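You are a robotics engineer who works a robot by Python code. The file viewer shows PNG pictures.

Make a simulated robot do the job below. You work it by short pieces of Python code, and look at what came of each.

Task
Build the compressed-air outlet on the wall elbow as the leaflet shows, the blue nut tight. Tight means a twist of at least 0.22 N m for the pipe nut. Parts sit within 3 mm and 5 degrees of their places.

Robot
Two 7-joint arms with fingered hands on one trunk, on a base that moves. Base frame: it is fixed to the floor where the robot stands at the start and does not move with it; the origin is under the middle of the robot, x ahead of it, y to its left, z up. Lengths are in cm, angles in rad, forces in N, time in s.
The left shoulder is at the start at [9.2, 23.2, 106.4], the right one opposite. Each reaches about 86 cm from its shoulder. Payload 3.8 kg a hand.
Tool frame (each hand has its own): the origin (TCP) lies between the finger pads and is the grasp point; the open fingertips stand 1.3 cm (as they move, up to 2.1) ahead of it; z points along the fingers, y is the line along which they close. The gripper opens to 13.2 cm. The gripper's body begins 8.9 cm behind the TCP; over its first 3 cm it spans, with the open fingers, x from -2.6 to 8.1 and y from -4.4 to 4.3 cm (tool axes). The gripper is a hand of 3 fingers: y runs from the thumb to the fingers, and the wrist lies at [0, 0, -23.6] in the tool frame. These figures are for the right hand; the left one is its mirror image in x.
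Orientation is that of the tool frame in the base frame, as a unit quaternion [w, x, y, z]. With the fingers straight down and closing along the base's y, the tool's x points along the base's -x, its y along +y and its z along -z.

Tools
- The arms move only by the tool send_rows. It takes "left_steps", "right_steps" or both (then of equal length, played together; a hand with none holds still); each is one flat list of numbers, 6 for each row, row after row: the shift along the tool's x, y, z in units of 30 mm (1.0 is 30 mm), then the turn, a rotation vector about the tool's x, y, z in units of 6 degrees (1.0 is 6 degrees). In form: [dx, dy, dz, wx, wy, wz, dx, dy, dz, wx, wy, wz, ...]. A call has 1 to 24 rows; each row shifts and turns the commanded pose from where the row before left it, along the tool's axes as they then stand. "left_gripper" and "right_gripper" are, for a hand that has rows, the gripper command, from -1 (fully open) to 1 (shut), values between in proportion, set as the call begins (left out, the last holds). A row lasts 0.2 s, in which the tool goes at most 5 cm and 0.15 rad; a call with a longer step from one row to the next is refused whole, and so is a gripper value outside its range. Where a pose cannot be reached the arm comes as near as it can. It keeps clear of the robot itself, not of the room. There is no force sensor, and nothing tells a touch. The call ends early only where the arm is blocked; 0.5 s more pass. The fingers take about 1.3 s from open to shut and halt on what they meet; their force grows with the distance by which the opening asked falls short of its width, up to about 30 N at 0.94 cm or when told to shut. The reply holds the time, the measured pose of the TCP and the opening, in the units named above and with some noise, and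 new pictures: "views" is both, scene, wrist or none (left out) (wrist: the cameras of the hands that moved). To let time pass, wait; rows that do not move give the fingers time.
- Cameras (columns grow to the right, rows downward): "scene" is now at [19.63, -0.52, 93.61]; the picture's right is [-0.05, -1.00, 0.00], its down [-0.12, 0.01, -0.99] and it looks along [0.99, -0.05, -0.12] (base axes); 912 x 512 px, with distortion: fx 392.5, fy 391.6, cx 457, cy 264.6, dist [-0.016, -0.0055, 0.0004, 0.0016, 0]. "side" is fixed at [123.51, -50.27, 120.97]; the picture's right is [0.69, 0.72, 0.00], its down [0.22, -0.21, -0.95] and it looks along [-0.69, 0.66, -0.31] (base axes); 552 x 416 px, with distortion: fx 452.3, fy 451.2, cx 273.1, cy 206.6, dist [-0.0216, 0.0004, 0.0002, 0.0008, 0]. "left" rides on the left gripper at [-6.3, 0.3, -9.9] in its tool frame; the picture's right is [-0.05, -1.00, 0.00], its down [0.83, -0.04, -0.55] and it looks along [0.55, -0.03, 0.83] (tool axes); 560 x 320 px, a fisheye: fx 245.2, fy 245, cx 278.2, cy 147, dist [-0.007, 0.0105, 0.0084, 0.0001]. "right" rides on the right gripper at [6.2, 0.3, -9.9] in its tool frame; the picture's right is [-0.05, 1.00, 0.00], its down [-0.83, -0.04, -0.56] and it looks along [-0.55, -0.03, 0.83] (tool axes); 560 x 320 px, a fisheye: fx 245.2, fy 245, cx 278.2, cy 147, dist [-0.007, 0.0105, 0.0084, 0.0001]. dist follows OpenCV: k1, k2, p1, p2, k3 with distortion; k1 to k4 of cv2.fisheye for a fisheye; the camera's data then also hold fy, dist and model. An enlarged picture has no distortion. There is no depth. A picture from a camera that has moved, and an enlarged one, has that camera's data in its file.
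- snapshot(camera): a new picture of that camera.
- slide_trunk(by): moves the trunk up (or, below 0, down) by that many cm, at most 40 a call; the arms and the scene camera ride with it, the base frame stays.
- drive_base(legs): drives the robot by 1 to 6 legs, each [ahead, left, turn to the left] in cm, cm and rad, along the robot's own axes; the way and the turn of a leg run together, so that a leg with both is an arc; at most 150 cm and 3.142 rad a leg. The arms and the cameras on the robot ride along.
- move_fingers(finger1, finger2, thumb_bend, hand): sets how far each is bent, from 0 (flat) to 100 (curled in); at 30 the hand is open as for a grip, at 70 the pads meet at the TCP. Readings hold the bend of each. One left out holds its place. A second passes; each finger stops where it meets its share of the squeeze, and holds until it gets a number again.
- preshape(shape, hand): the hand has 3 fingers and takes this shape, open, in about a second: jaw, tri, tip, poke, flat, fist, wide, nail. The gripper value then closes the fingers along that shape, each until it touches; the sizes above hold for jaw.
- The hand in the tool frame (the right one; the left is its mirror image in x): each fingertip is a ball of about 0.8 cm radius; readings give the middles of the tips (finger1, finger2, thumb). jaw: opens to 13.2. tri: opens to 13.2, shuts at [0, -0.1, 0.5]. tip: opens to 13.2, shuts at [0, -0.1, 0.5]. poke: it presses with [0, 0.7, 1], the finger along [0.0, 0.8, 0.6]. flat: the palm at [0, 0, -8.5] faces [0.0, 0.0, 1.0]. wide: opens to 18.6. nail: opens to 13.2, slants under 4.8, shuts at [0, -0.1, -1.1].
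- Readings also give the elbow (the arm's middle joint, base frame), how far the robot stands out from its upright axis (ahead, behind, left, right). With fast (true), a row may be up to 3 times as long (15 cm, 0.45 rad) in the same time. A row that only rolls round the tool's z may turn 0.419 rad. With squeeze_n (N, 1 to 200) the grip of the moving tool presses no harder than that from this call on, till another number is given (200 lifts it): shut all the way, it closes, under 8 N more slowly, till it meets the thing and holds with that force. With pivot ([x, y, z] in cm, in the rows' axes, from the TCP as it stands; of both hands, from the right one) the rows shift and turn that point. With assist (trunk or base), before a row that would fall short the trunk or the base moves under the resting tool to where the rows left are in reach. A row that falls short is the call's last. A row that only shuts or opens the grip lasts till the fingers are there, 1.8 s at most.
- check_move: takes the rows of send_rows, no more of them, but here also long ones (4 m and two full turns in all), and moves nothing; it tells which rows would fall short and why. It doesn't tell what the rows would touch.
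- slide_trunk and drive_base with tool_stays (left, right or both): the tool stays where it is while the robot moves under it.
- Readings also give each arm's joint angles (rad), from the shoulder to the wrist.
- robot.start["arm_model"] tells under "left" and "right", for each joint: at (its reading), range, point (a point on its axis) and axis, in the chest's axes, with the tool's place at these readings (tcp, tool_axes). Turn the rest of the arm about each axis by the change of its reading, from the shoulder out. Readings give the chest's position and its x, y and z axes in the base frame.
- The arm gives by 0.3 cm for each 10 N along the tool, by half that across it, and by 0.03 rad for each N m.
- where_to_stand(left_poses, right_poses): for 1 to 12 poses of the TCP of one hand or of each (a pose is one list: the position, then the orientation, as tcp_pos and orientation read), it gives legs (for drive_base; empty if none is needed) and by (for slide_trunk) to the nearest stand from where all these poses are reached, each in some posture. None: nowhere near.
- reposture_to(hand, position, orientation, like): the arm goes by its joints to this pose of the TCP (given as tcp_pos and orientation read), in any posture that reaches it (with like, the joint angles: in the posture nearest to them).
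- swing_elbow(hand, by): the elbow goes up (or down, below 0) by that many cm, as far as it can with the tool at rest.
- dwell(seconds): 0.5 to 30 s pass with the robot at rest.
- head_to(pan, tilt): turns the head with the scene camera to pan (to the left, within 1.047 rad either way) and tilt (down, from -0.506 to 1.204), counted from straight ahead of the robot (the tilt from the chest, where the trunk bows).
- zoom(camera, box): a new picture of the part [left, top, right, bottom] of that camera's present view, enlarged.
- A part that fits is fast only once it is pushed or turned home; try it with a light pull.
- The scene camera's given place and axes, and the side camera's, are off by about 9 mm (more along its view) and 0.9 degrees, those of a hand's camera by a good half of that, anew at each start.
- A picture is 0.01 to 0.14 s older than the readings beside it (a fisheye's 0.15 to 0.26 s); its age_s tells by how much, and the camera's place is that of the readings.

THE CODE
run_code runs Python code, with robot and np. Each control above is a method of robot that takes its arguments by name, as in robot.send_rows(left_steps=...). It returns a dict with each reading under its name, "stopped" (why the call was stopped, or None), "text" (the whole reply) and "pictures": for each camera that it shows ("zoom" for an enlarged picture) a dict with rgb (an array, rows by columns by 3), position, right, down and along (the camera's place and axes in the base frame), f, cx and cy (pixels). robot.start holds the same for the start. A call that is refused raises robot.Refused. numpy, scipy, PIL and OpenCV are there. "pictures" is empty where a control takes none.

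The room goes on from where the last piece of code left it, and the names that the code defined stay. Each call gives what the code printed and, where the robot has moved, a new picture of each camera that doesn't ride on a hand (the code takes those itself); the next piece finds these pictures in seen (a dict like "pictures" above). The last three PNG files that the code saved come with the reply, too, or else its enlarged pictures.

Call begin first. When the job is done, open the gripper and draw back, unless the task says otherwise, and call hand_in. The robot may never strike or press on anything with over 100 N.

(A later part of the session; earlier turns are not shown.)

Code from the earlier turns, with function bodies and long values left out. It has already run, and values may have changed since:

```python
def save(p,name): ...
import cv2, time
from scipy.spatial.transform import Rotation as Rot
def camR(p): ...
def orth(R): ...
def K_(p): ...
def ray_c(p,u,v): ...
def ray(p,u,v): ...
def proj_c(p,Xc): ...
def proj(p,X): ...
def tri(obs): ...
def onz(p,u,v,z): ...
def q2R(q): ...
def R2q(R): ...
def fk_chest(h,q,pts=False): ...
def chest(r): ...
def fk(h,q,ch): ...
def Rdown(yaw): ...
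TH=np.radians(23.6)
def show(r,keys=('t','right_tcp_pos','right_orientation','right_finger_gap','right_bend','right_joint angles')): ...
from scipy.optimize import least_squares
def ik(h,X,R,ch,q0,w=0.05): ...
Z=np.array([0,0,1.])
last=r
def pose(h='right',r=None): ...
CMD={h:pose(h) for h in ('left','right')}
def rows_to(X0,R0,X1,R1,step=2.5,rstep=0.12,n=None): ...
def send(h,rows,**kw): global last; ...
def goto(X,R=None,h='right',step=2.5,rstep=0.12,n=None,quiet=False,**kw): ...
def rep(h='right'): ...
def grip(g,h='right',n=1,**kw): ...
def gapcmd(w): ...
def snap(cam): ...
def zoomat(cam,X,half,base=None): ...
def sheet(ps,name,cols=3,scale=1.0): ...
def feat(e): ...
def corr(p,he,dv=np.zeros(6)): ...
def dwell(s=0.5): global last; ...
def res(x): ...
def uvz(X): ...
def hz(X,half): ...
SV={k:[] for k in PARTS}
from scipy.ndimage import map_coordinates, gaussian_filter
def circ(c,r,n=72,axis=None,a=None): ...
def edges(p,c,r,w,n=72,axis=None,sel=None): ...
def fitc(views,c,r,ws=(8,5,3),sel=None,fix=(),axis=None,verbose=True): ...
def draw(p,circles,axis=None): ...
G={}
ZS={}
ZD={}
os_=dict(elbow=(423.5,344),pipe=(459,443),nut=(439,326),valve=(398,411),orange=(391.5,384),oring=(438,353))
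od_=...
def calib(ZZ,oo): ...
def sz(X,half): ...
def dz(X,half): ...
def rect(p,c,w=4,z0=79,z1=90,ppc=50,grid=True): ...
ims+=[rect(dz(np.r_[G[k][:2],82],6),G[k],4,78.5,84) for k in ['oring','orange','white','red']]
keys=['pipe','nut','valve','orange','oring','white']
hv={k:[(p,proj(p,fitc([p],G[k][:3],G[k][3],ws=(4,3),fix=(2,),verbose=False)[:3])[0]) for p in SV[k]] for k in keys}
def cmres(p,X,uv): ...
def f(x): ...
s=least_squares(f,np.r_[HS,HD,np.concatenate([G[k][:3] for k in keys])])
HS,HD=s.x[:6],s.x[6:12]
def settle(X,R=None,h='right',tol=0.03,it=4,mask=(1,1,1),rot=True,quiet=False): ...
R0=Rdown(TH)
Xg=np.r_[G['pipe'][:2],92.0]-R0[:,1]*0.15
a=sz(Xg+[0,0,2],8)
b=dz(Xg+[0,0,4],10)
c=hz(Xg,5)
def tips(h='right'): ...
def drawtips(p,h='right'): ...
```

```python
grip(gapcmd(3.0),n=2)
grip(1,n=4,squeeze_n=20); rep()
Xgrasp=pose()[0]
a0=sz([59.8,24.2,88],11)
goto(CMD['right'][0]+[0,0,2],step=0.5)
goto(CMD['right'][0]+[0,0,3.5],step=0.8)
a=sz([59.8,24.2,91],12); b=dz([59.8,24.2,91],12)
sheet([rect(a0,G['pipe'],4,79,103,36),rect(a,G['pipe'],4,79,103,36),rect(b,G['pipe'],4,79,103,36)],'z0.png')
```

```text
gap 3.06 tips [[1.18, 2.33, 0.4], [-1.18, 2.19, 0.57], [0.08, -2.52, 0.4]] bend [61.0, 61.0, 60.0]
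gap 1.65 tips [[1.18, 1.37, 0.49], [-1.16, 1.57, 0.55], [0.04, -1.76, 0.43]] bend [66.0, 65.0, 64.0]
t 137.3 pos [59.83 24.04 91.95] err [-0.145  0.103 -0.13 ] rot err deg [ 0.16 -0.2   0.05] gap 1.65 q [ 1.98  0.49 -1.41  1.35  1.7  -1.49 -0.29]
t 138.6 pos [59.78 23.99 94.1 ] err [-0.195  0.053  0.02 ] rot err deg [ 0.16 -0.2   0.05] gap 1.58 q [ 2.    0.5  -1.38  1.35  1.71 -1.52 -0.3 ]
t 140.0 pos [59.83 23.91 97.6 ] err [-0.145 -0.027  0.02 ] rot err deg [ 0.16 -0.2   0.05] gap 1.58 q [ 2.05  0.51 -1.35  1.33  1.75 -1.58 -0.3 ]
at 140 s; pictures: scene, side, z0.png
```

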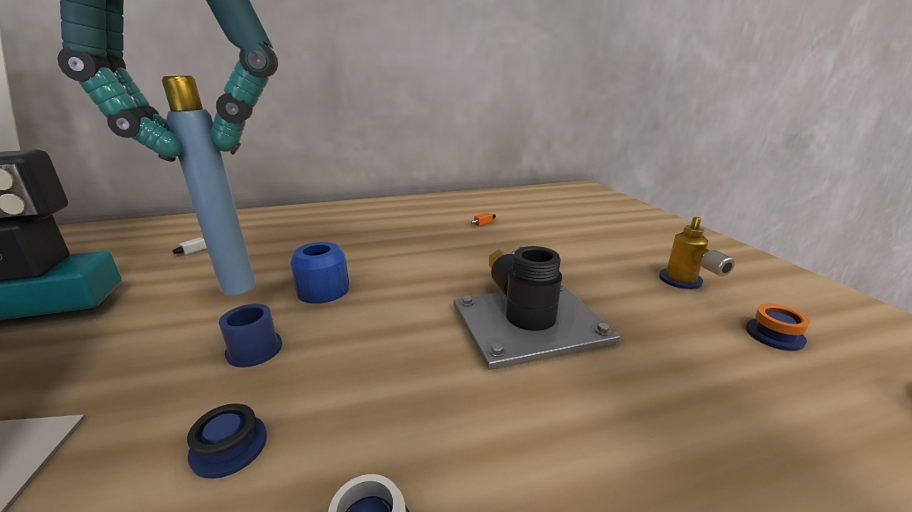

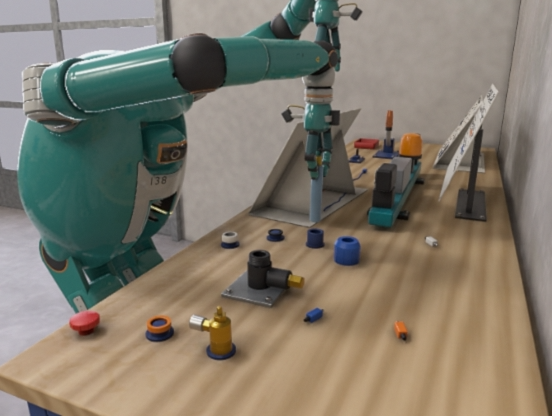

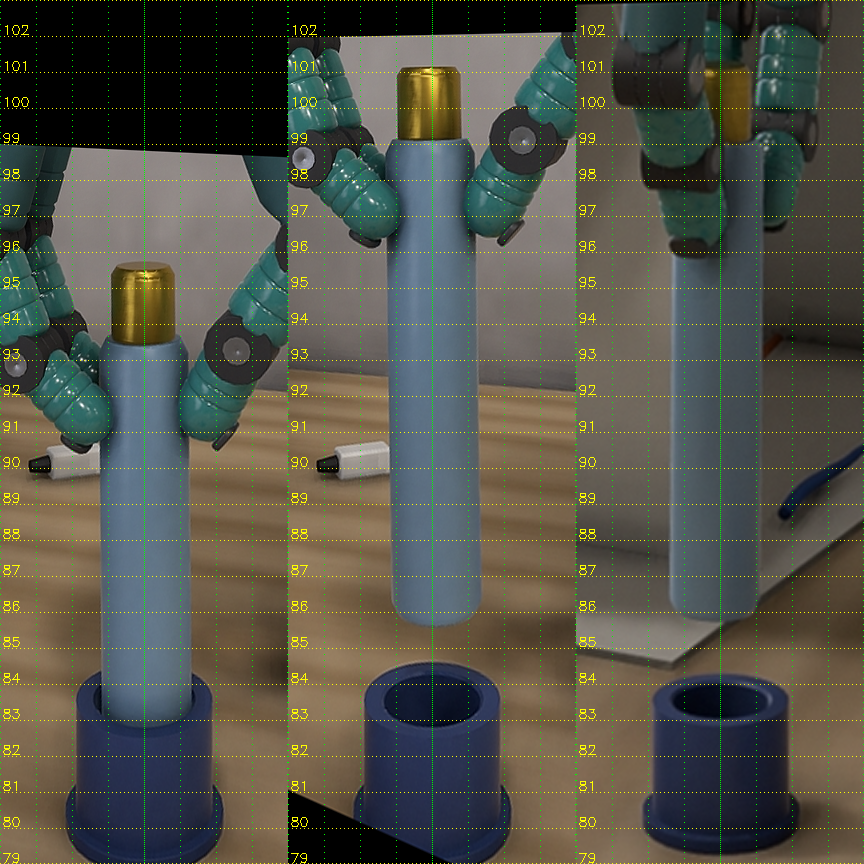

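```python
E=G['elbow'][:3].copy()
def offs(p,c,z,r,w=0.35,dz_=0.3):
    """sideways offset of an upright cylinder's middle from c at height z, and the width"""
    d=np.array(c[:2])-p['position'][:2]; D=np.linalg.norm(d); d/=D; rt=np.array([d[1],-d[0],0])
    im=np.sqrt(gaussian_filter(p['rgb'].astype(float),(.8,.8,0))+4); out=[]
    for sg in (-1,1):
        s=sg*r+np.arange(-w,w,0.01); pr=0
        for zz in np.linspace(z-dz_,z+dz_,7):
            q=proj(p,np.r_[c[:2],zz]+s[:,None]*rt); pr=pr+np.stack([map_coordinates(im[...,k],[q[:,1],q[:,0]],order=1) for k in range(3)],1)
        g=np.linalg.norm(pr[4:]-pr[:-4],axis=1); j=np.argmax(g); lo,hi=max(j-3,0),j+4
        out.append((s[2:-2][lo:hi]*g[lo:hi]**2).sum()/(g[lo:hi]**2).sum())
    return rt,(out[0]+out[1])/2,out[1]-out[0]
def axisat(ps,c,z,r,w=0.35,dz_=0.3,verbose=True):
    o=[offs(p,c,z,r,w,dz_) for p in ps]; A=np.array([k[0][:2] for k in o]); b=np.array([k[1] for k in o])
    x=np.linalg.lstsq(A,b,rcond=None)[0]
    if verbose: print('z',z,'off',b,'width',np.array([k[2] for k in o]),'-> dxy',x)
    return np.array(c[:2])+x
goto(CMD['right'][0]+[0,0,3.5],quiet=True)
Xt=np.r_[E[:2],100.0]-R0[:,1]*0.15
goto(Xt+[0,0,1],step=2.0); goto(Xt,quiet=True); settle(Xt,R0)
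a=sz(E+[0,0,4],10); b=dz(E+[0,0,4],10)
for zz in (89.3,91,93,95,97): axisat([a,b],E,zz,1.25,w=0.5)
for zz in (86.4,84.5): axisat([a,b],E,zz,2.0 if zz>86 else 2.3,w=0.2)
sheet([rect(a,E,4,83,100,50),rect(b,E,4,83,100,50)],'z0.png')
```

```text
t 144.0 pos [ 66.51   0.9  100.94] err [ 0.005  0.072 -0.06 ] rot err deg [-0.25  0.07  0.27] gap 1.58 q [ 1.91  1.21 -1.26  1.85  1.82 -1.64 -0.49]
settled 3 [66.51  0.82 99.96] err [ 0.005 -0.008 -0.04 ] rot [-0.14  0.09  0.41] cmd-meas [ 0.195 -0.092 -0.01 ]
z 89.3 off [ 0.133 -0.072] width [2.469 2.37 ] -> dxy [ 0.048 -0.139]
z 91 off [ 0.07  -0.038] width [2.458 2.403] -> dxy [ 0.025 -0.073]
z 93 off [ 0.026 -0.004] width [2.448 2.432] -> dxy [ 0.025 -0.029]
z 95 off [-0.025 -0.018] width [2.466 2.453] -> dxy [-0.063  0.032]
z 97 off [-0.073  0.091] width [2.467 2.449] -> dxy [0.061 0.067]
z 86.4 off [ 0.022 -0.039] width [3.917 3.956] -> dxy [-0.038 -0.018]
z 84.5 off [-0.025 -0.025] width [4.591 4.533] -> dxy [-0.075  0.033]
at 147 s; pictures: scene, side, z0.png
```

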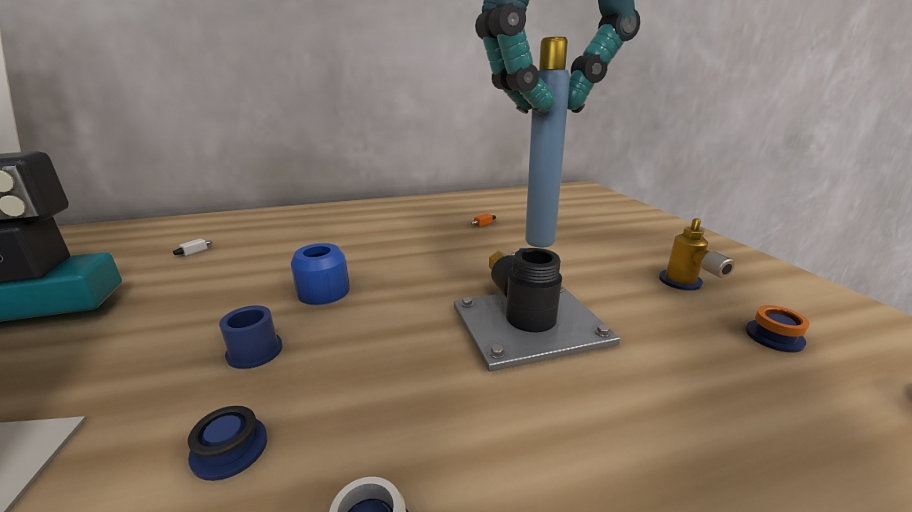

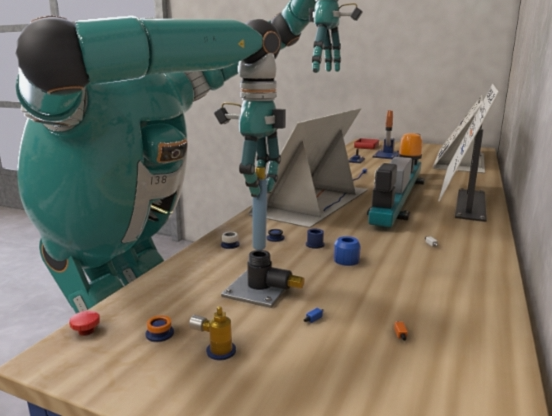

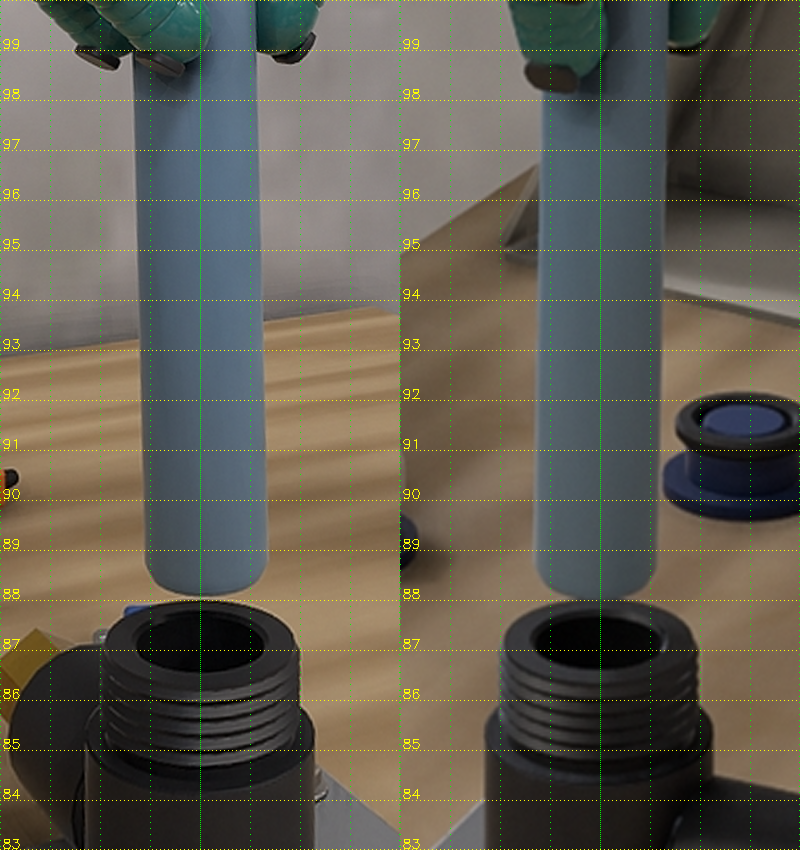

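```python
R1=Rot.from_rotvec([np.radians(1.4),0,0]).as_matrix()@R0
Xt=np.array([66.51-0.06,0.82-0.12,99.2])
goto(CMD['right'][0]+[-0.06,-0.12,-0.76],Rot.from_rotvec([np.radians(1.4),0,0]).as_matrix()@CMD['right'][1],n=2,quiet=True); settle(Xt,R1)
a=sz(E+[0,0,4],10); b=dz(E+[0,0,4],10)
for zz in (88.8,91,93,95,96.5): axisat([a,b],E,zz,1.25,w=0.4)
for zz in (86.4,84.5): axisat([a,b],E,zz,2.0 if zz>86 else 2.3,w=0.2)
c=hz(E+[0,0,3],5)
sheet([rect(a,E,4,83,94,50),rect(b,E,4,83,94,50),c],'z0.png')
```

```text
settled 3 [66.4   0.69 99.17] err [-0.05 -0.01 -0.03] rot [-0.3  -0.24  0.41] cmd-meas [ 0.145 -0.132  0.05 ]
z 88.8 off [ 0.058 -0.073] width [2.481 2.373] -> dxy [-0.049 -0.054]
z 91 off [ 0.044 -0.065] width [2.468 2.445] -> dxy [-0.054 -0.039]
z 93 off [ 0.05  -0.057] width [2.442 2.429] -> dxy [-0.033 -0.047]
z 95 off [ 0.044 -0.147] width [2.469 2.459] -> dxy [-0.193 -0.024]
z 96.5 off [ 0.045 -0.055] width [2.47  2.454] -> dxy [-0.035 -0.042]
z 86.4 off [ 0.019 -0.016] width [3.917 3.91 ] -> dxy [-0.002 -0.019]
z 84.5 off [-0.026 -0.025] width [4.592 4.533] -> dxy [-0.076  0.034]
at 150 s; pictures: scene, side, z0.png
```

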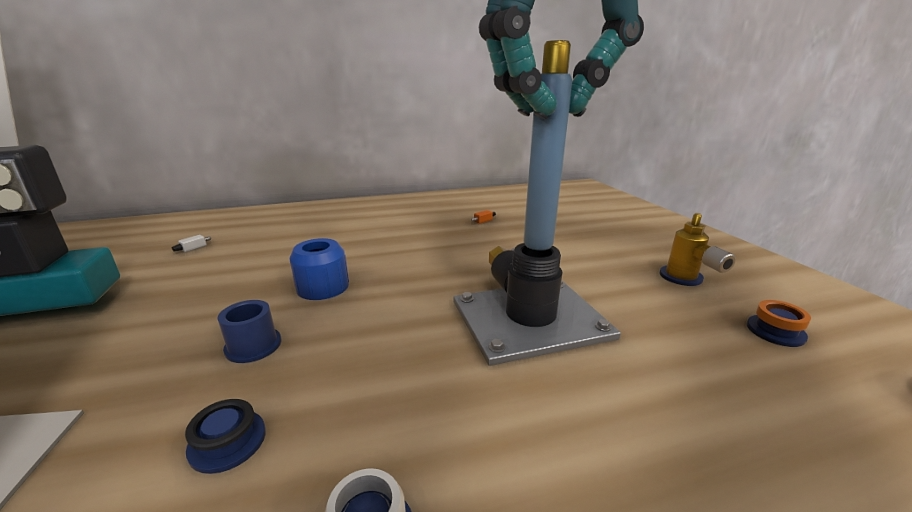

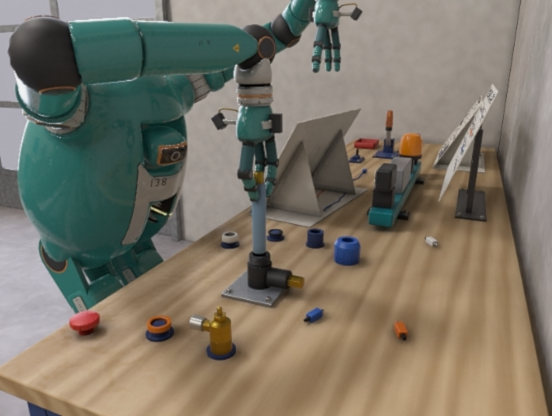

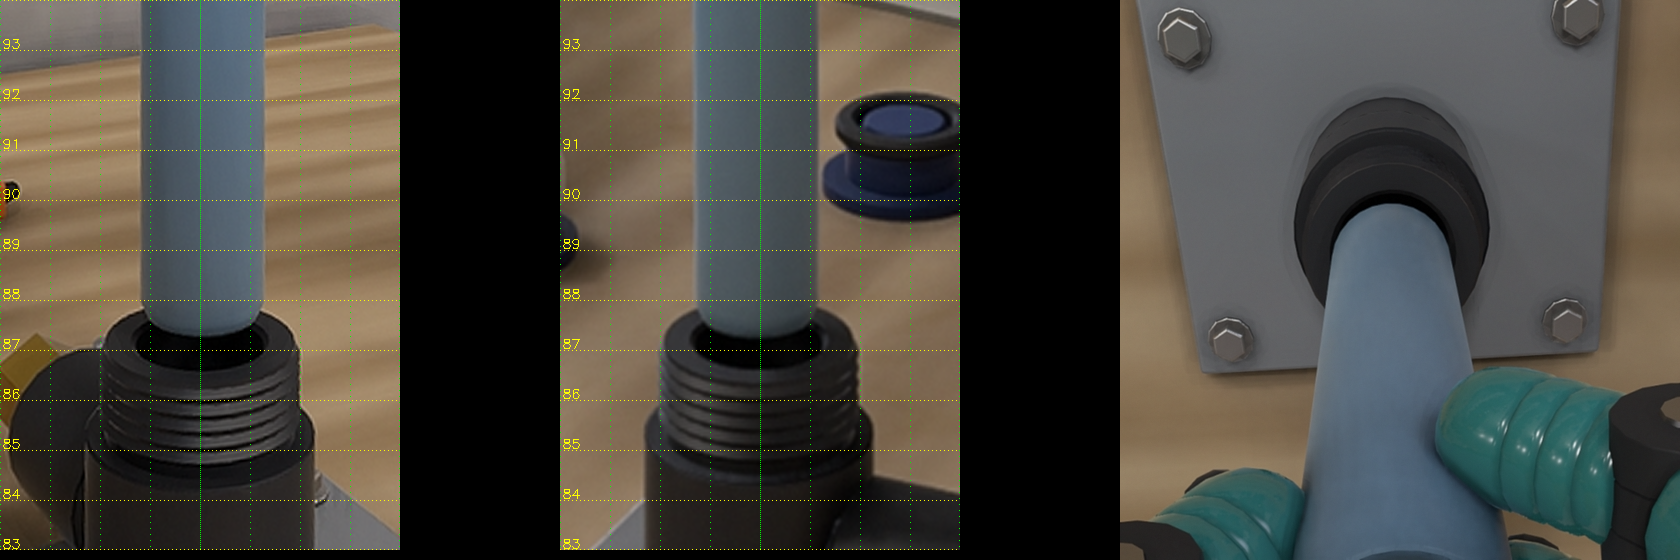

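```python
def descend(xy,zend,dz_=0.4,lim=0.3,gain=0.6,maxc=0.15,h='right'):
    """lower the aim in steps, hold xy by the readings, stop when the tool lags by lim"""
    lag0=pose(h)[0][2]-CMD[h][0][2]
    while True:
        Xm,Rm=pose(h); Xc,Rc=CMD[h]
        rem=Xc[2]+lag0-zend
        if rem<0.02: break
        e=np.clip((np.array(xy)-Xm[:2])*gain,-maxc,maxc)
        goto(Xc+np.r_[e,-min(dz_,rem)],Rc,h,n=1,quiet=True)
        Xm,Rm=pose(h); lag=Xm[2]-CMD[h][0][2]-lag0
        print('  z',Xm[2],'lag',round(lag,2),'xy err',Xm[:2]-xy,'gap',last[h+'_finger_gap'])
        if lag>lim or last['stopped']: return False
    return True
descend([66.43,0.73],94.0,lim=0.25)
a=sz(E+[0,0,6],10); b=dz(E+[0,0,6],10)
sheet([rect(a,E,4,83,101,45),rect(b,E,4,83,101,45)],'z0.png')
```

```text
z 98.67 lag -0.1 xy err [ 0.04 -0.08] gap 1.58
  z 98.31 lag -0.06 xy err [-0.02 -0.03] gap 1.58
  z 98.12 lag 0.15 xy err [0.02 0.01] gap 1.58
  z 97.55 lag -0.02 xy err [ 0.08 -0.08] gap 1.58
  z 97.17 lag 0.0 xy err [0.09 0.15] gap 1.58
  z 96.74 lag -0.03 xy err [ 0.   -0.09] gap 1.58
  z 96.2 lag -0.17 xy err [-0.16 -0.03] gap 1.58
  z 95.99 lag 0.02 xy err [-0.02  0.09] gap 1.58
  z 95.51 lag -0.06 xy err [-0.01 -0.01] gap 1.57
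  z 95.06 lag -0.11 xy err [ 0.07 -0.03] gap 1.57
  z 94.68 lag -0.09 xy err [ 0.05 -0.04] gap 1.57
  z 94.6 lag 0.23 xy err [-0.04  0.11] gap 1.58
  z 94.56 lag 0.56 xy err [-0.01  0.08] gap 1.62
at 156 s; pictures: scene, side, z0.png
```

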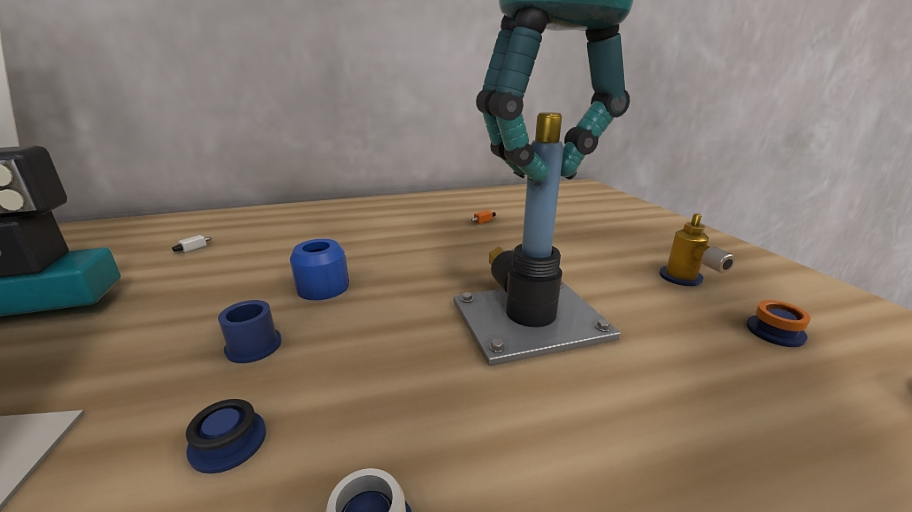

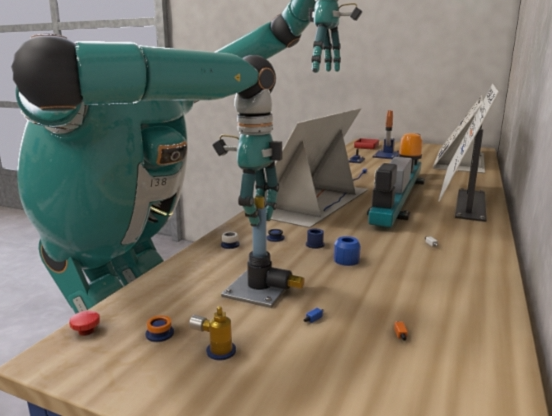

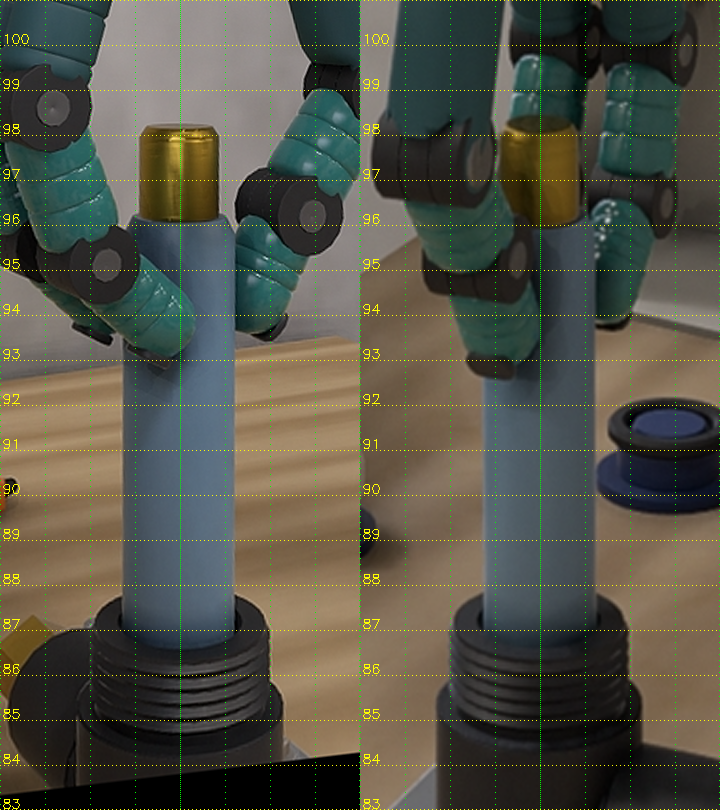

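```python
for dzz in (0.55,0.3,0.2):
    goto(CMD['right'][0]+[0,0,dzz],n=1)
a=sz(E+[0,0,8],6)
sheet([rect(a,E,4,91,101,45)],'z0.png')
```

```text
t 156.7 pos [66.42  0.68 94.6 ] err [-0.083  0.08  -0.   ] rot err deg [-0.19 -0.1   0.41] gap 1.61 q [ 1.83  1.23 -1.32  1.92  1.73 -1.49 -0.48]
t 157.2 pos [66.39  0.75 94.74] err [-0.113  0.15  -0.16 ] rot err deg [-0.19 -0.1   0.41] gap 1.61 q [ 1.84  1.23 -1.32  1.92  1.73 -1.5  -0.48]
t 157.6 pos [66.48  0.72 94.97] err [-0.023  0.12  -0.13 ] rot err deg [-0.19 -0.1   0.41] gap 1.61 q [ 1.84  1.23 -1.32  1.92  1.74 -1.5  -0.48]
at 158 s; pictures: scene, side, z0.png
```

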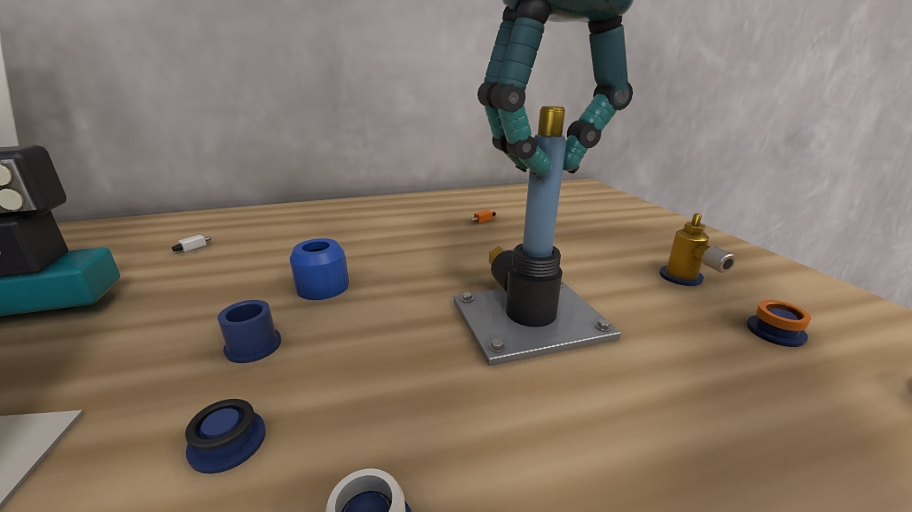

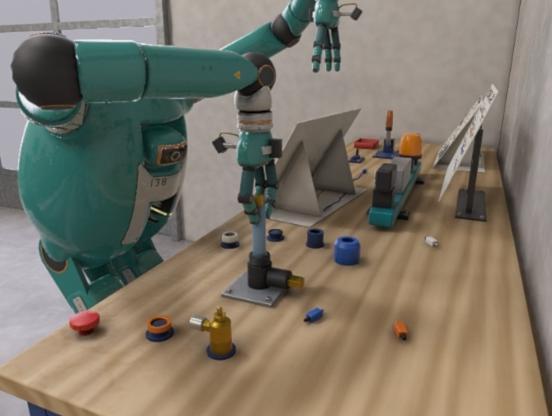

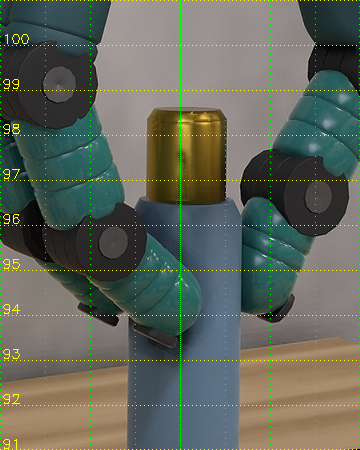

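```python
descend([66.43,0.75],93.8,dz_=0.3,lim=0.7)
goto(CMD['right'][0]+[0,0,0.7],n=1)
grip(gapcmd(5.5),n=3)
goto(CMD['right'][0]+[0,0,8.5],R0,step=1.5)
a=sz(E+[0,0,5],9); b=dz(E+[0,0,5],9)
for zz in (88.5,91,93,95.3): axisat([a,b],E,zz,1.25,w=0.4)
axisat([a,b],E,97.2,0.9,w=0.4)
sheet([rect(a,E,4,83,101,45),rect(b,E,4,83,101,45)],'z0.png')
```

```text
z 94.77 lag 0.1 xy err [-0.04  0.03] gap 1.61
  z 94.53 lag 0.16 xy err [-0.03  0.03] gap 1.62
  z 94.5 lag 0.43 xy err [-0.05  0.04] gap 1.62
  z 94.48 lag 0.68 xy err [ 0.08 -0.01] gap 1.6
t 160.4 pos [66.51  0.69 94.58] err [-0.035  0.132 -0.05 ] rot err deg [-0.05 -0.19  0.41] gap 1.6 q [ 1.83  1.23 -1.32  1.92  1.73 -1.5  -0.48]
gap 5.49 tips [[1.26, 3.53, 0.47], [-1.16, 3.47, 0.56], [0.03, -3.53, 0.44]] bend [54.0, 53.0, 54.0]
t 163.7 pos [ 66.45   0.67 103.09] err [-0.095  0.112 -0.04 ] rot err deg [0.18 0.27 0.41] gap 5.49 q [ 1.96  1.23 -1.25  1.83  1.86 -1.67 -0.51]
z 88.5 off [-0.044  0.003] width [2.469 2.409] -> dxy [-0.051  0.049]
z 91 off [-0.04  -0.046] width [2.476 2.505] -> dxy [-0.129  0.054]
z 93 off [-0.035 -0.017] width [2.469 2.45 ] -> dxy [-0.073  0.043]
z 95.3 off [-0.04 -0.04] width [2.476 2.525] -> dxy [-0.119  0.053]
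z 97.2 off [-0.041 -0.007] width [1.758 1.783] -> dxy [-0.064  0.048]
at 164 s; pictures: scene, side, z0.png
```

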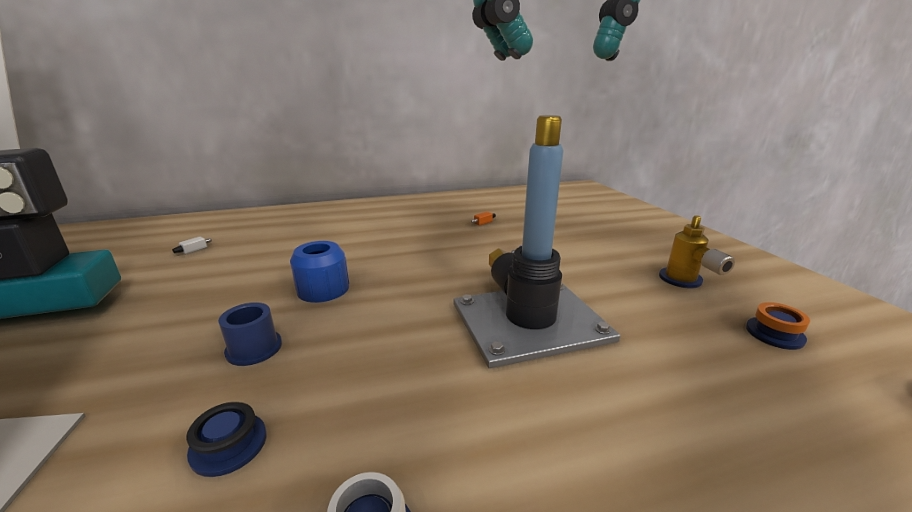

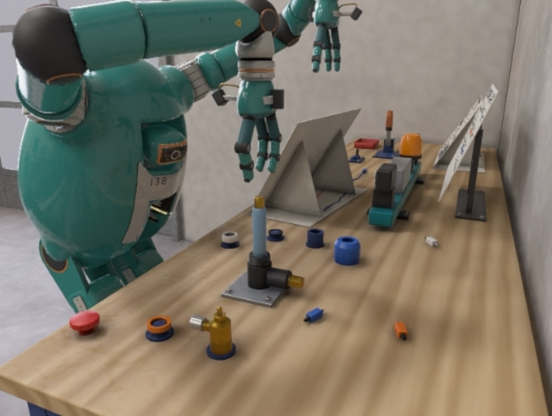

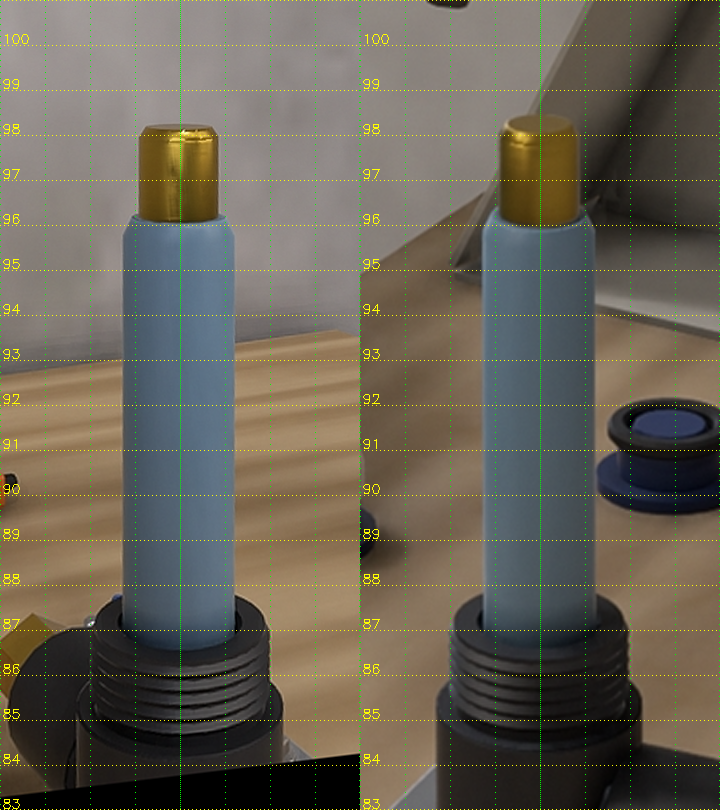

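```python
PT=np.array([66.38,1.01,98.2])
Xo=np.r_[G['oring'][:2],86]-R0[:,1]*0.08
goto(np.r_[Xo[:2],102],R0,quiet=True)
goto(Xo,step=2); settle(Xo,R0)
a=sz(np.r_[G['oring'][:2],82],4); b=dz(np.r_[G['oring'][:2],82],5); c=hz(np.r_[G['oring'][:2],82],3.5)
x=fitc([c]+SV['oring'],np.r_[G['oring'][:2],81.9],1.33,ws=(8,4,3))
x2=fitc([c,a],x[:3],x[3],ws=(8,4,3))
sheet([rect(a,x,3.5,79,85,80),rect(b,x,3.5,79,85,80),draw(c,[x,x2])],'z0.png')
```

```text
t 168.4 pos [50.37 20.22 85.96] err [-0.255 -0.02  -0.04 ] rot err deg [0.09 0.14 0.3 ] gap 5.49 q [ 1.9   0.52 -1.48  1.74  1.58 -1.37  0.04]
settled 3 [50.67 20.27 86.03] err [0.045 0.03  0.03 ] rot [ 0.18  0.27 -0.28] cmd-meas [ 0.133 -0.108 -0.02 ]
  c [50.586 20.273 81.939] dia 2.653 n 178 med 0.47
  c [50.505 20.198 82.135] dia 2.657 n 116 med 0.29
at 170 s; pictures: scene, side, z0.png
```

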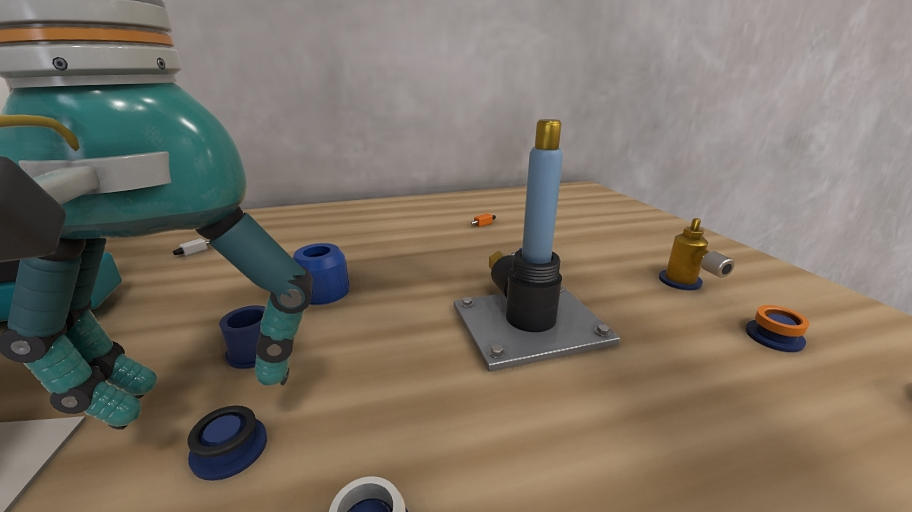

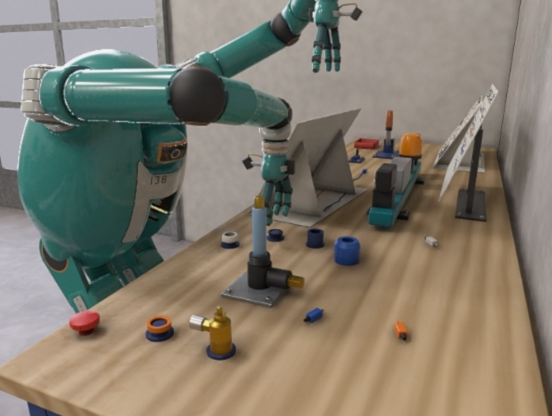

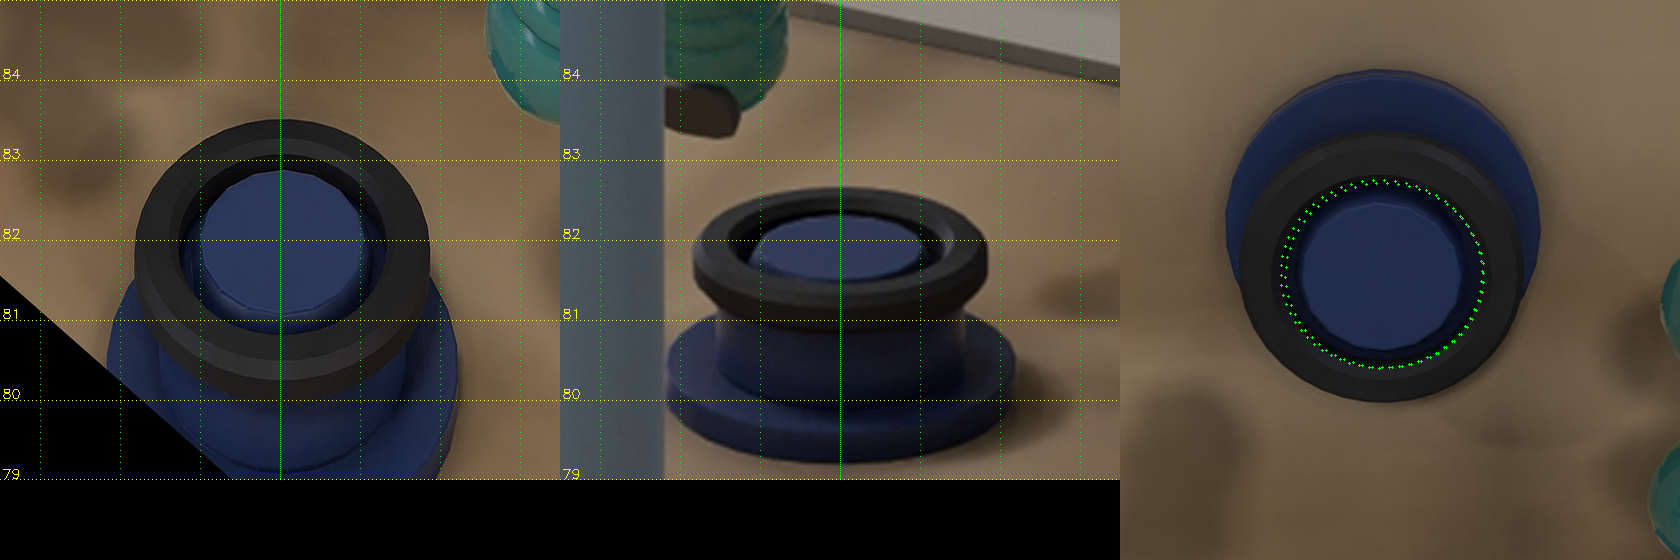

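```python
def pick_ring(c,zmid,sq=8,pre=4.3):
    X=np.r_[c[:2],zmid+0.48]-R0[:,1]*0.08
    goto(CMD['right'][0]+(X-pose()[0]),step=1.0,quiet=True); settle(X,R0)
    grip(gapcmd(pre),n=2)
    grip(1,n=6,squeeze_n=sq); rep()
    a0=dz(np.r_[c[:2],83],5)
    goto(CMD['right'][0]+[0,0,1.2],step=0.3,quiet=True)
    goto(CMD['right'][0]+[0,0,2.5],step=0.8)
    b=dz(np.r_[c[:2],85],6); h=hz(pose()[0],3.5)
    sheet([rect(a0,c,3.5,79.5,86.5,80),rect(b,c,3.5,82,89,80),h],'z0.png')
pick_ring([50.58,20.28],81.75)
```

```text
settled 3 [50.69 20.35 82.34] err [0.078 0.143 0.11 ] rot [-0.38  0.15  0.05] cmd-meas [ 0.163 -0.075 -0.11 ]
gap 4.21 tips [[1.17, 2.87, 0.62], [-1.27, 2.95, 0.57], [0.02, -3.16, 0.44]] bend [57.0, 57.0, 57.0]
gap 3.03 tips [[1.22, 2.21, 0.51], [-1.23, 2.29, 0.46], [-0.03, -2.54, 0.41]] bend [61.0, 62.0, 60.0]
t 177.0 pos [50.7  20.33 82.35] err [-0.153  0.055  0.12 ] rot err deg [-0.25  0.06  0.06] gap 3.03 q [ 1.86  0.49 -1.54  1.7   1.53 -1.32  0.04]
t 179.4 pos [50.56 20.34 86.01] err [-0.293  0.065  0.08 ] rot err deg [0.11 0.02 0.05] gap 3.03 q [ 1.91  0.52 -1.48  1.73  1.59 -1.37  0.04]
at 179 s; pictures: scene, side, z0.png
```

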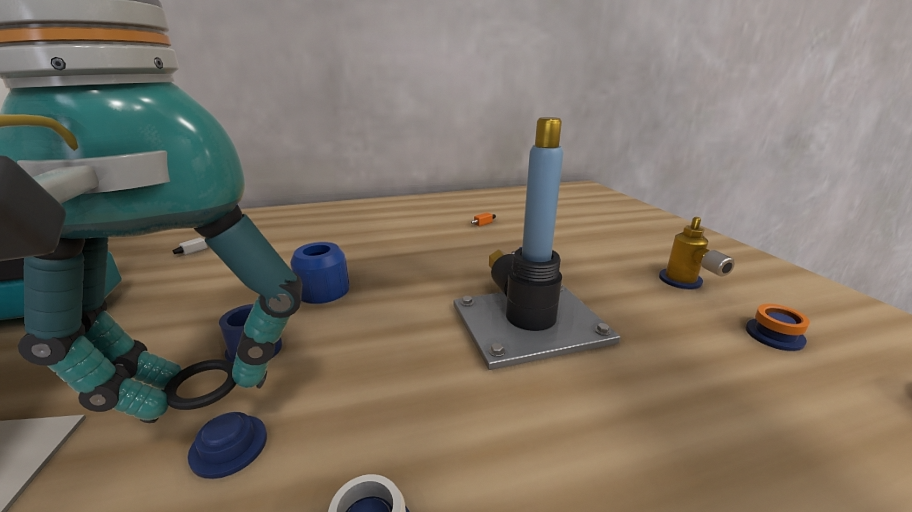

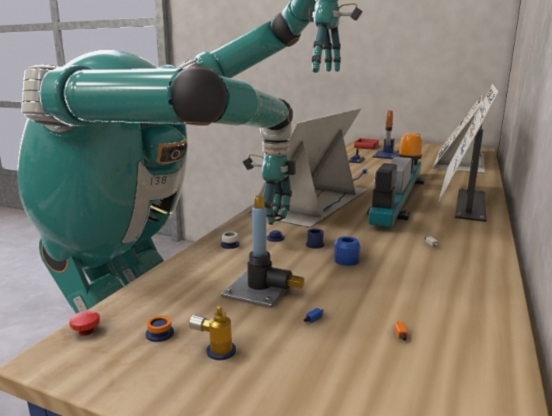

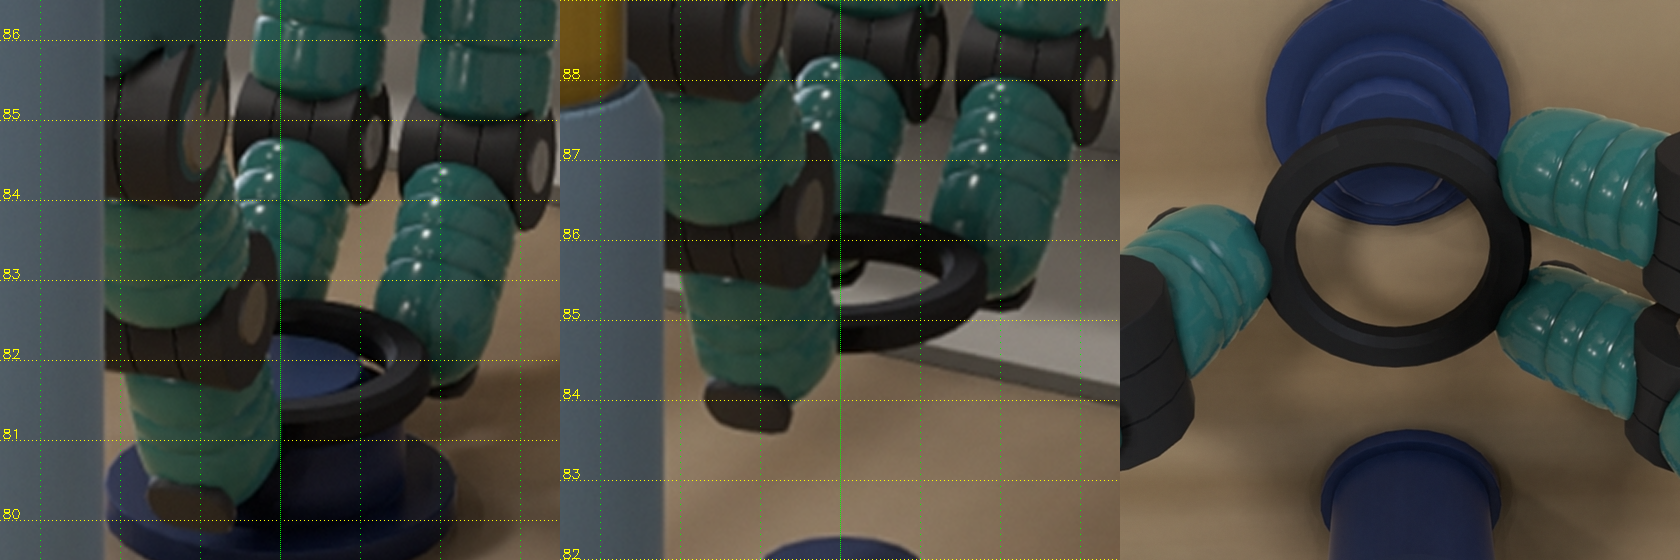

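```python
def settle(X,R=None,h='right',tol=0.05,it=7,gain=0.7,rot=0.5,mask=(1,1,1),quiet=False):
    X=np.array(X,float); R=CMD[h][1] if R is None else R
    for i in range(it):
        Xm,Rm=pose(h); e=(X-Xm)*np.array(mask); w=Rot.from_matrix(R@Rm.T).as_rotvec()
        if np.abs(e).max()<tol and (np.abs(w).max()<0.008 or not rot): break
        Xc,Rc=CMD[h]; goto(Xc+gain*e,Rot.from_rotvec(w*rot*(np.abs(w).max()>=0.005)).as_matrix()@Rc,h,n=1,quiet=True)
    Xm,Rm=pose(h)
    if not quiet: print('settled',i,Xm,'err',Xm-X,'rot',np.degrees(Rot.from_matrix(Rm@R.T).as_rotvec()).round(2),'cmd-meas',CMD[h][0]-Xm)
def over_pipe(zhover=99.9,ztravel=102.5):
    goto(np.r_[CMD['right'][0][:2],ztravel],R0,step=2,quiet=True)
    X=np.r_[PT[:2],ztravel]-R0[:,1]*0.08
    goto(X,step=2,quiet=True); X[2]=zhover; goto(X,step=1,quiet=True); settle(X,R0)
    a=sz(PT+[0,0,1],5); b=dz(PT,5); h=hz(pose()[0],3.5)
    sheet([rect(a,PT,3.5,95,102,80),rect(b,PT,3.5,95,102,80),h],'z0.png'); return a,b,h
a,b,h=over_pipe()
Xm=pose()[0]
x=fitc([h],Xm+R0[:,1]*0.08-[0,0,0.55],1.325,ws=(12,5,3),fix=(3,)); print('ring - tcp',R0.T@(x[:3]-Xm),'ring - pipe',x[:2]-PT[:2])
axisat([a,b],PT,97.2,0.9,w=0.3)
```

```text
settled 6 [66.42  0.87 99.93] err [ 0.008 -0.067  0.03 ] rot [0.09 0.14 0.05] cmd-meas [ 0.156 -0.104  0.068]
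  c [66.328  0.852 99.656] dia 2.65 n 62 med 0.48
ring - tcp [0.092 0.02  0.274] ring - pipe [-0.052 -0.158]
z 97.2 off [ 0.008 -0.013] width [1.758 1.808] -> dxy [-0.011 -0.007]
at 189 s; pictures: scene, side, z0.png
```

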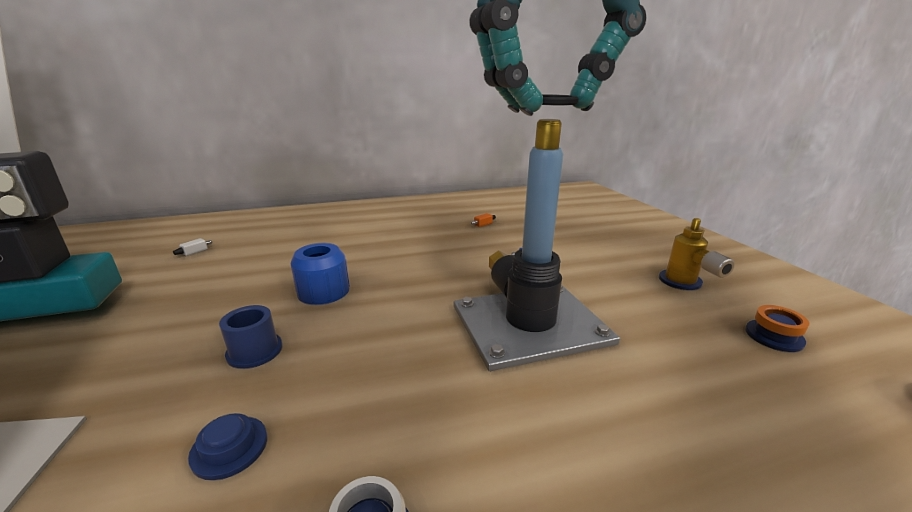

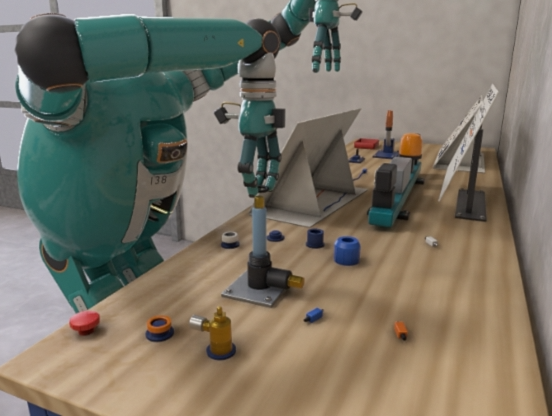

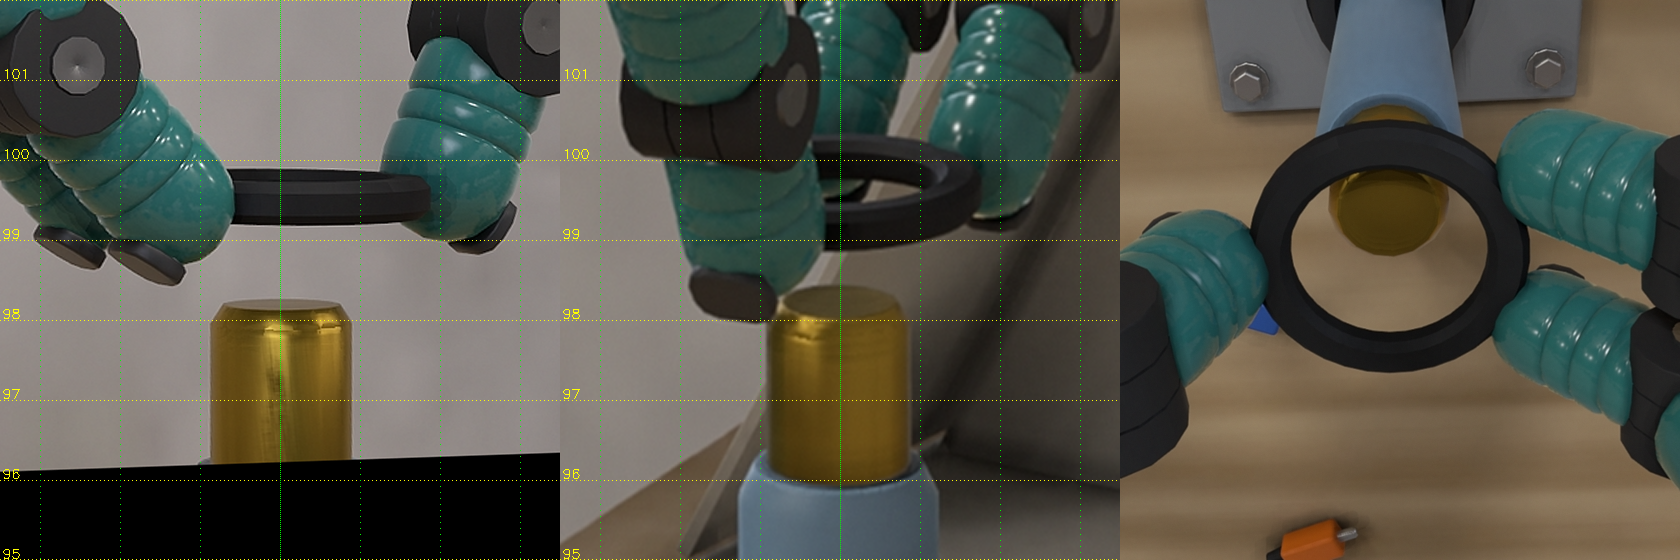

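```python
xy=np.array([66.46,0.94])
descend(xy,97.2,dz_=0.9,lim=0.35)
descend(xy,95.4,dz_=0.3,lim=0.35)
descend(xy,92.0,dz_=0.7,lim=0.35)
a=sz(PT+[0,0,-3],9); b=dz(PT+[0,0,-3],11)
sheet([rect(a,PT,5,86,103,45),rect(b,PT,5,86,103,45)],'z0.png')
```

```text
z 98.98 lag -0.05 xy err [ 0.   -0.09] gap 2.96
  z 98.04 lag -0.09 xy err [-0.01  0.14] gap 2.96
  z 97.28 lag 0.05 xy err [ 0.01 -0.08] gap 2.96
  z 97.25 lag 0.05 xy err [ 0.02 -0.08] gap 2.96
  z 96.82 lag -0.13 xy err [0.05 0.05] gap 2.96
  z 96.6 lag -0.05 xy err [0.11 0.09] gap 2.96
  z 96.38 lag 0.03 xy err [-0.15  0.09] gap 2.96
  z 96.03 lag -0.02 xy err [-0.07  0.  ] gap 2.96
  z 95.68 lag -0.07 xy err [ 0.07 -0.09] gap 2.96
  z 95.45 lag -0.0 xy err [-0.03  0.04] gap 2.96
  z 95.47 lag 0.07 xy err [-0.05  0.04] gap 2.96
  z 94.73 lag -0.04 xy err [ 0.06 -0.11] gap 2.96
  z 93.97 lag -0.1 xy err [-0.15  0.06] gap 2.96
  z 93.22 lag -0.15 xy err [ 0.   -0.01] gap 2.96
  z 93.09 lag 0.42 xy err [-0.06  0.08] gap 2.8
at 197 s; pictures: scene, side, z0.png
```

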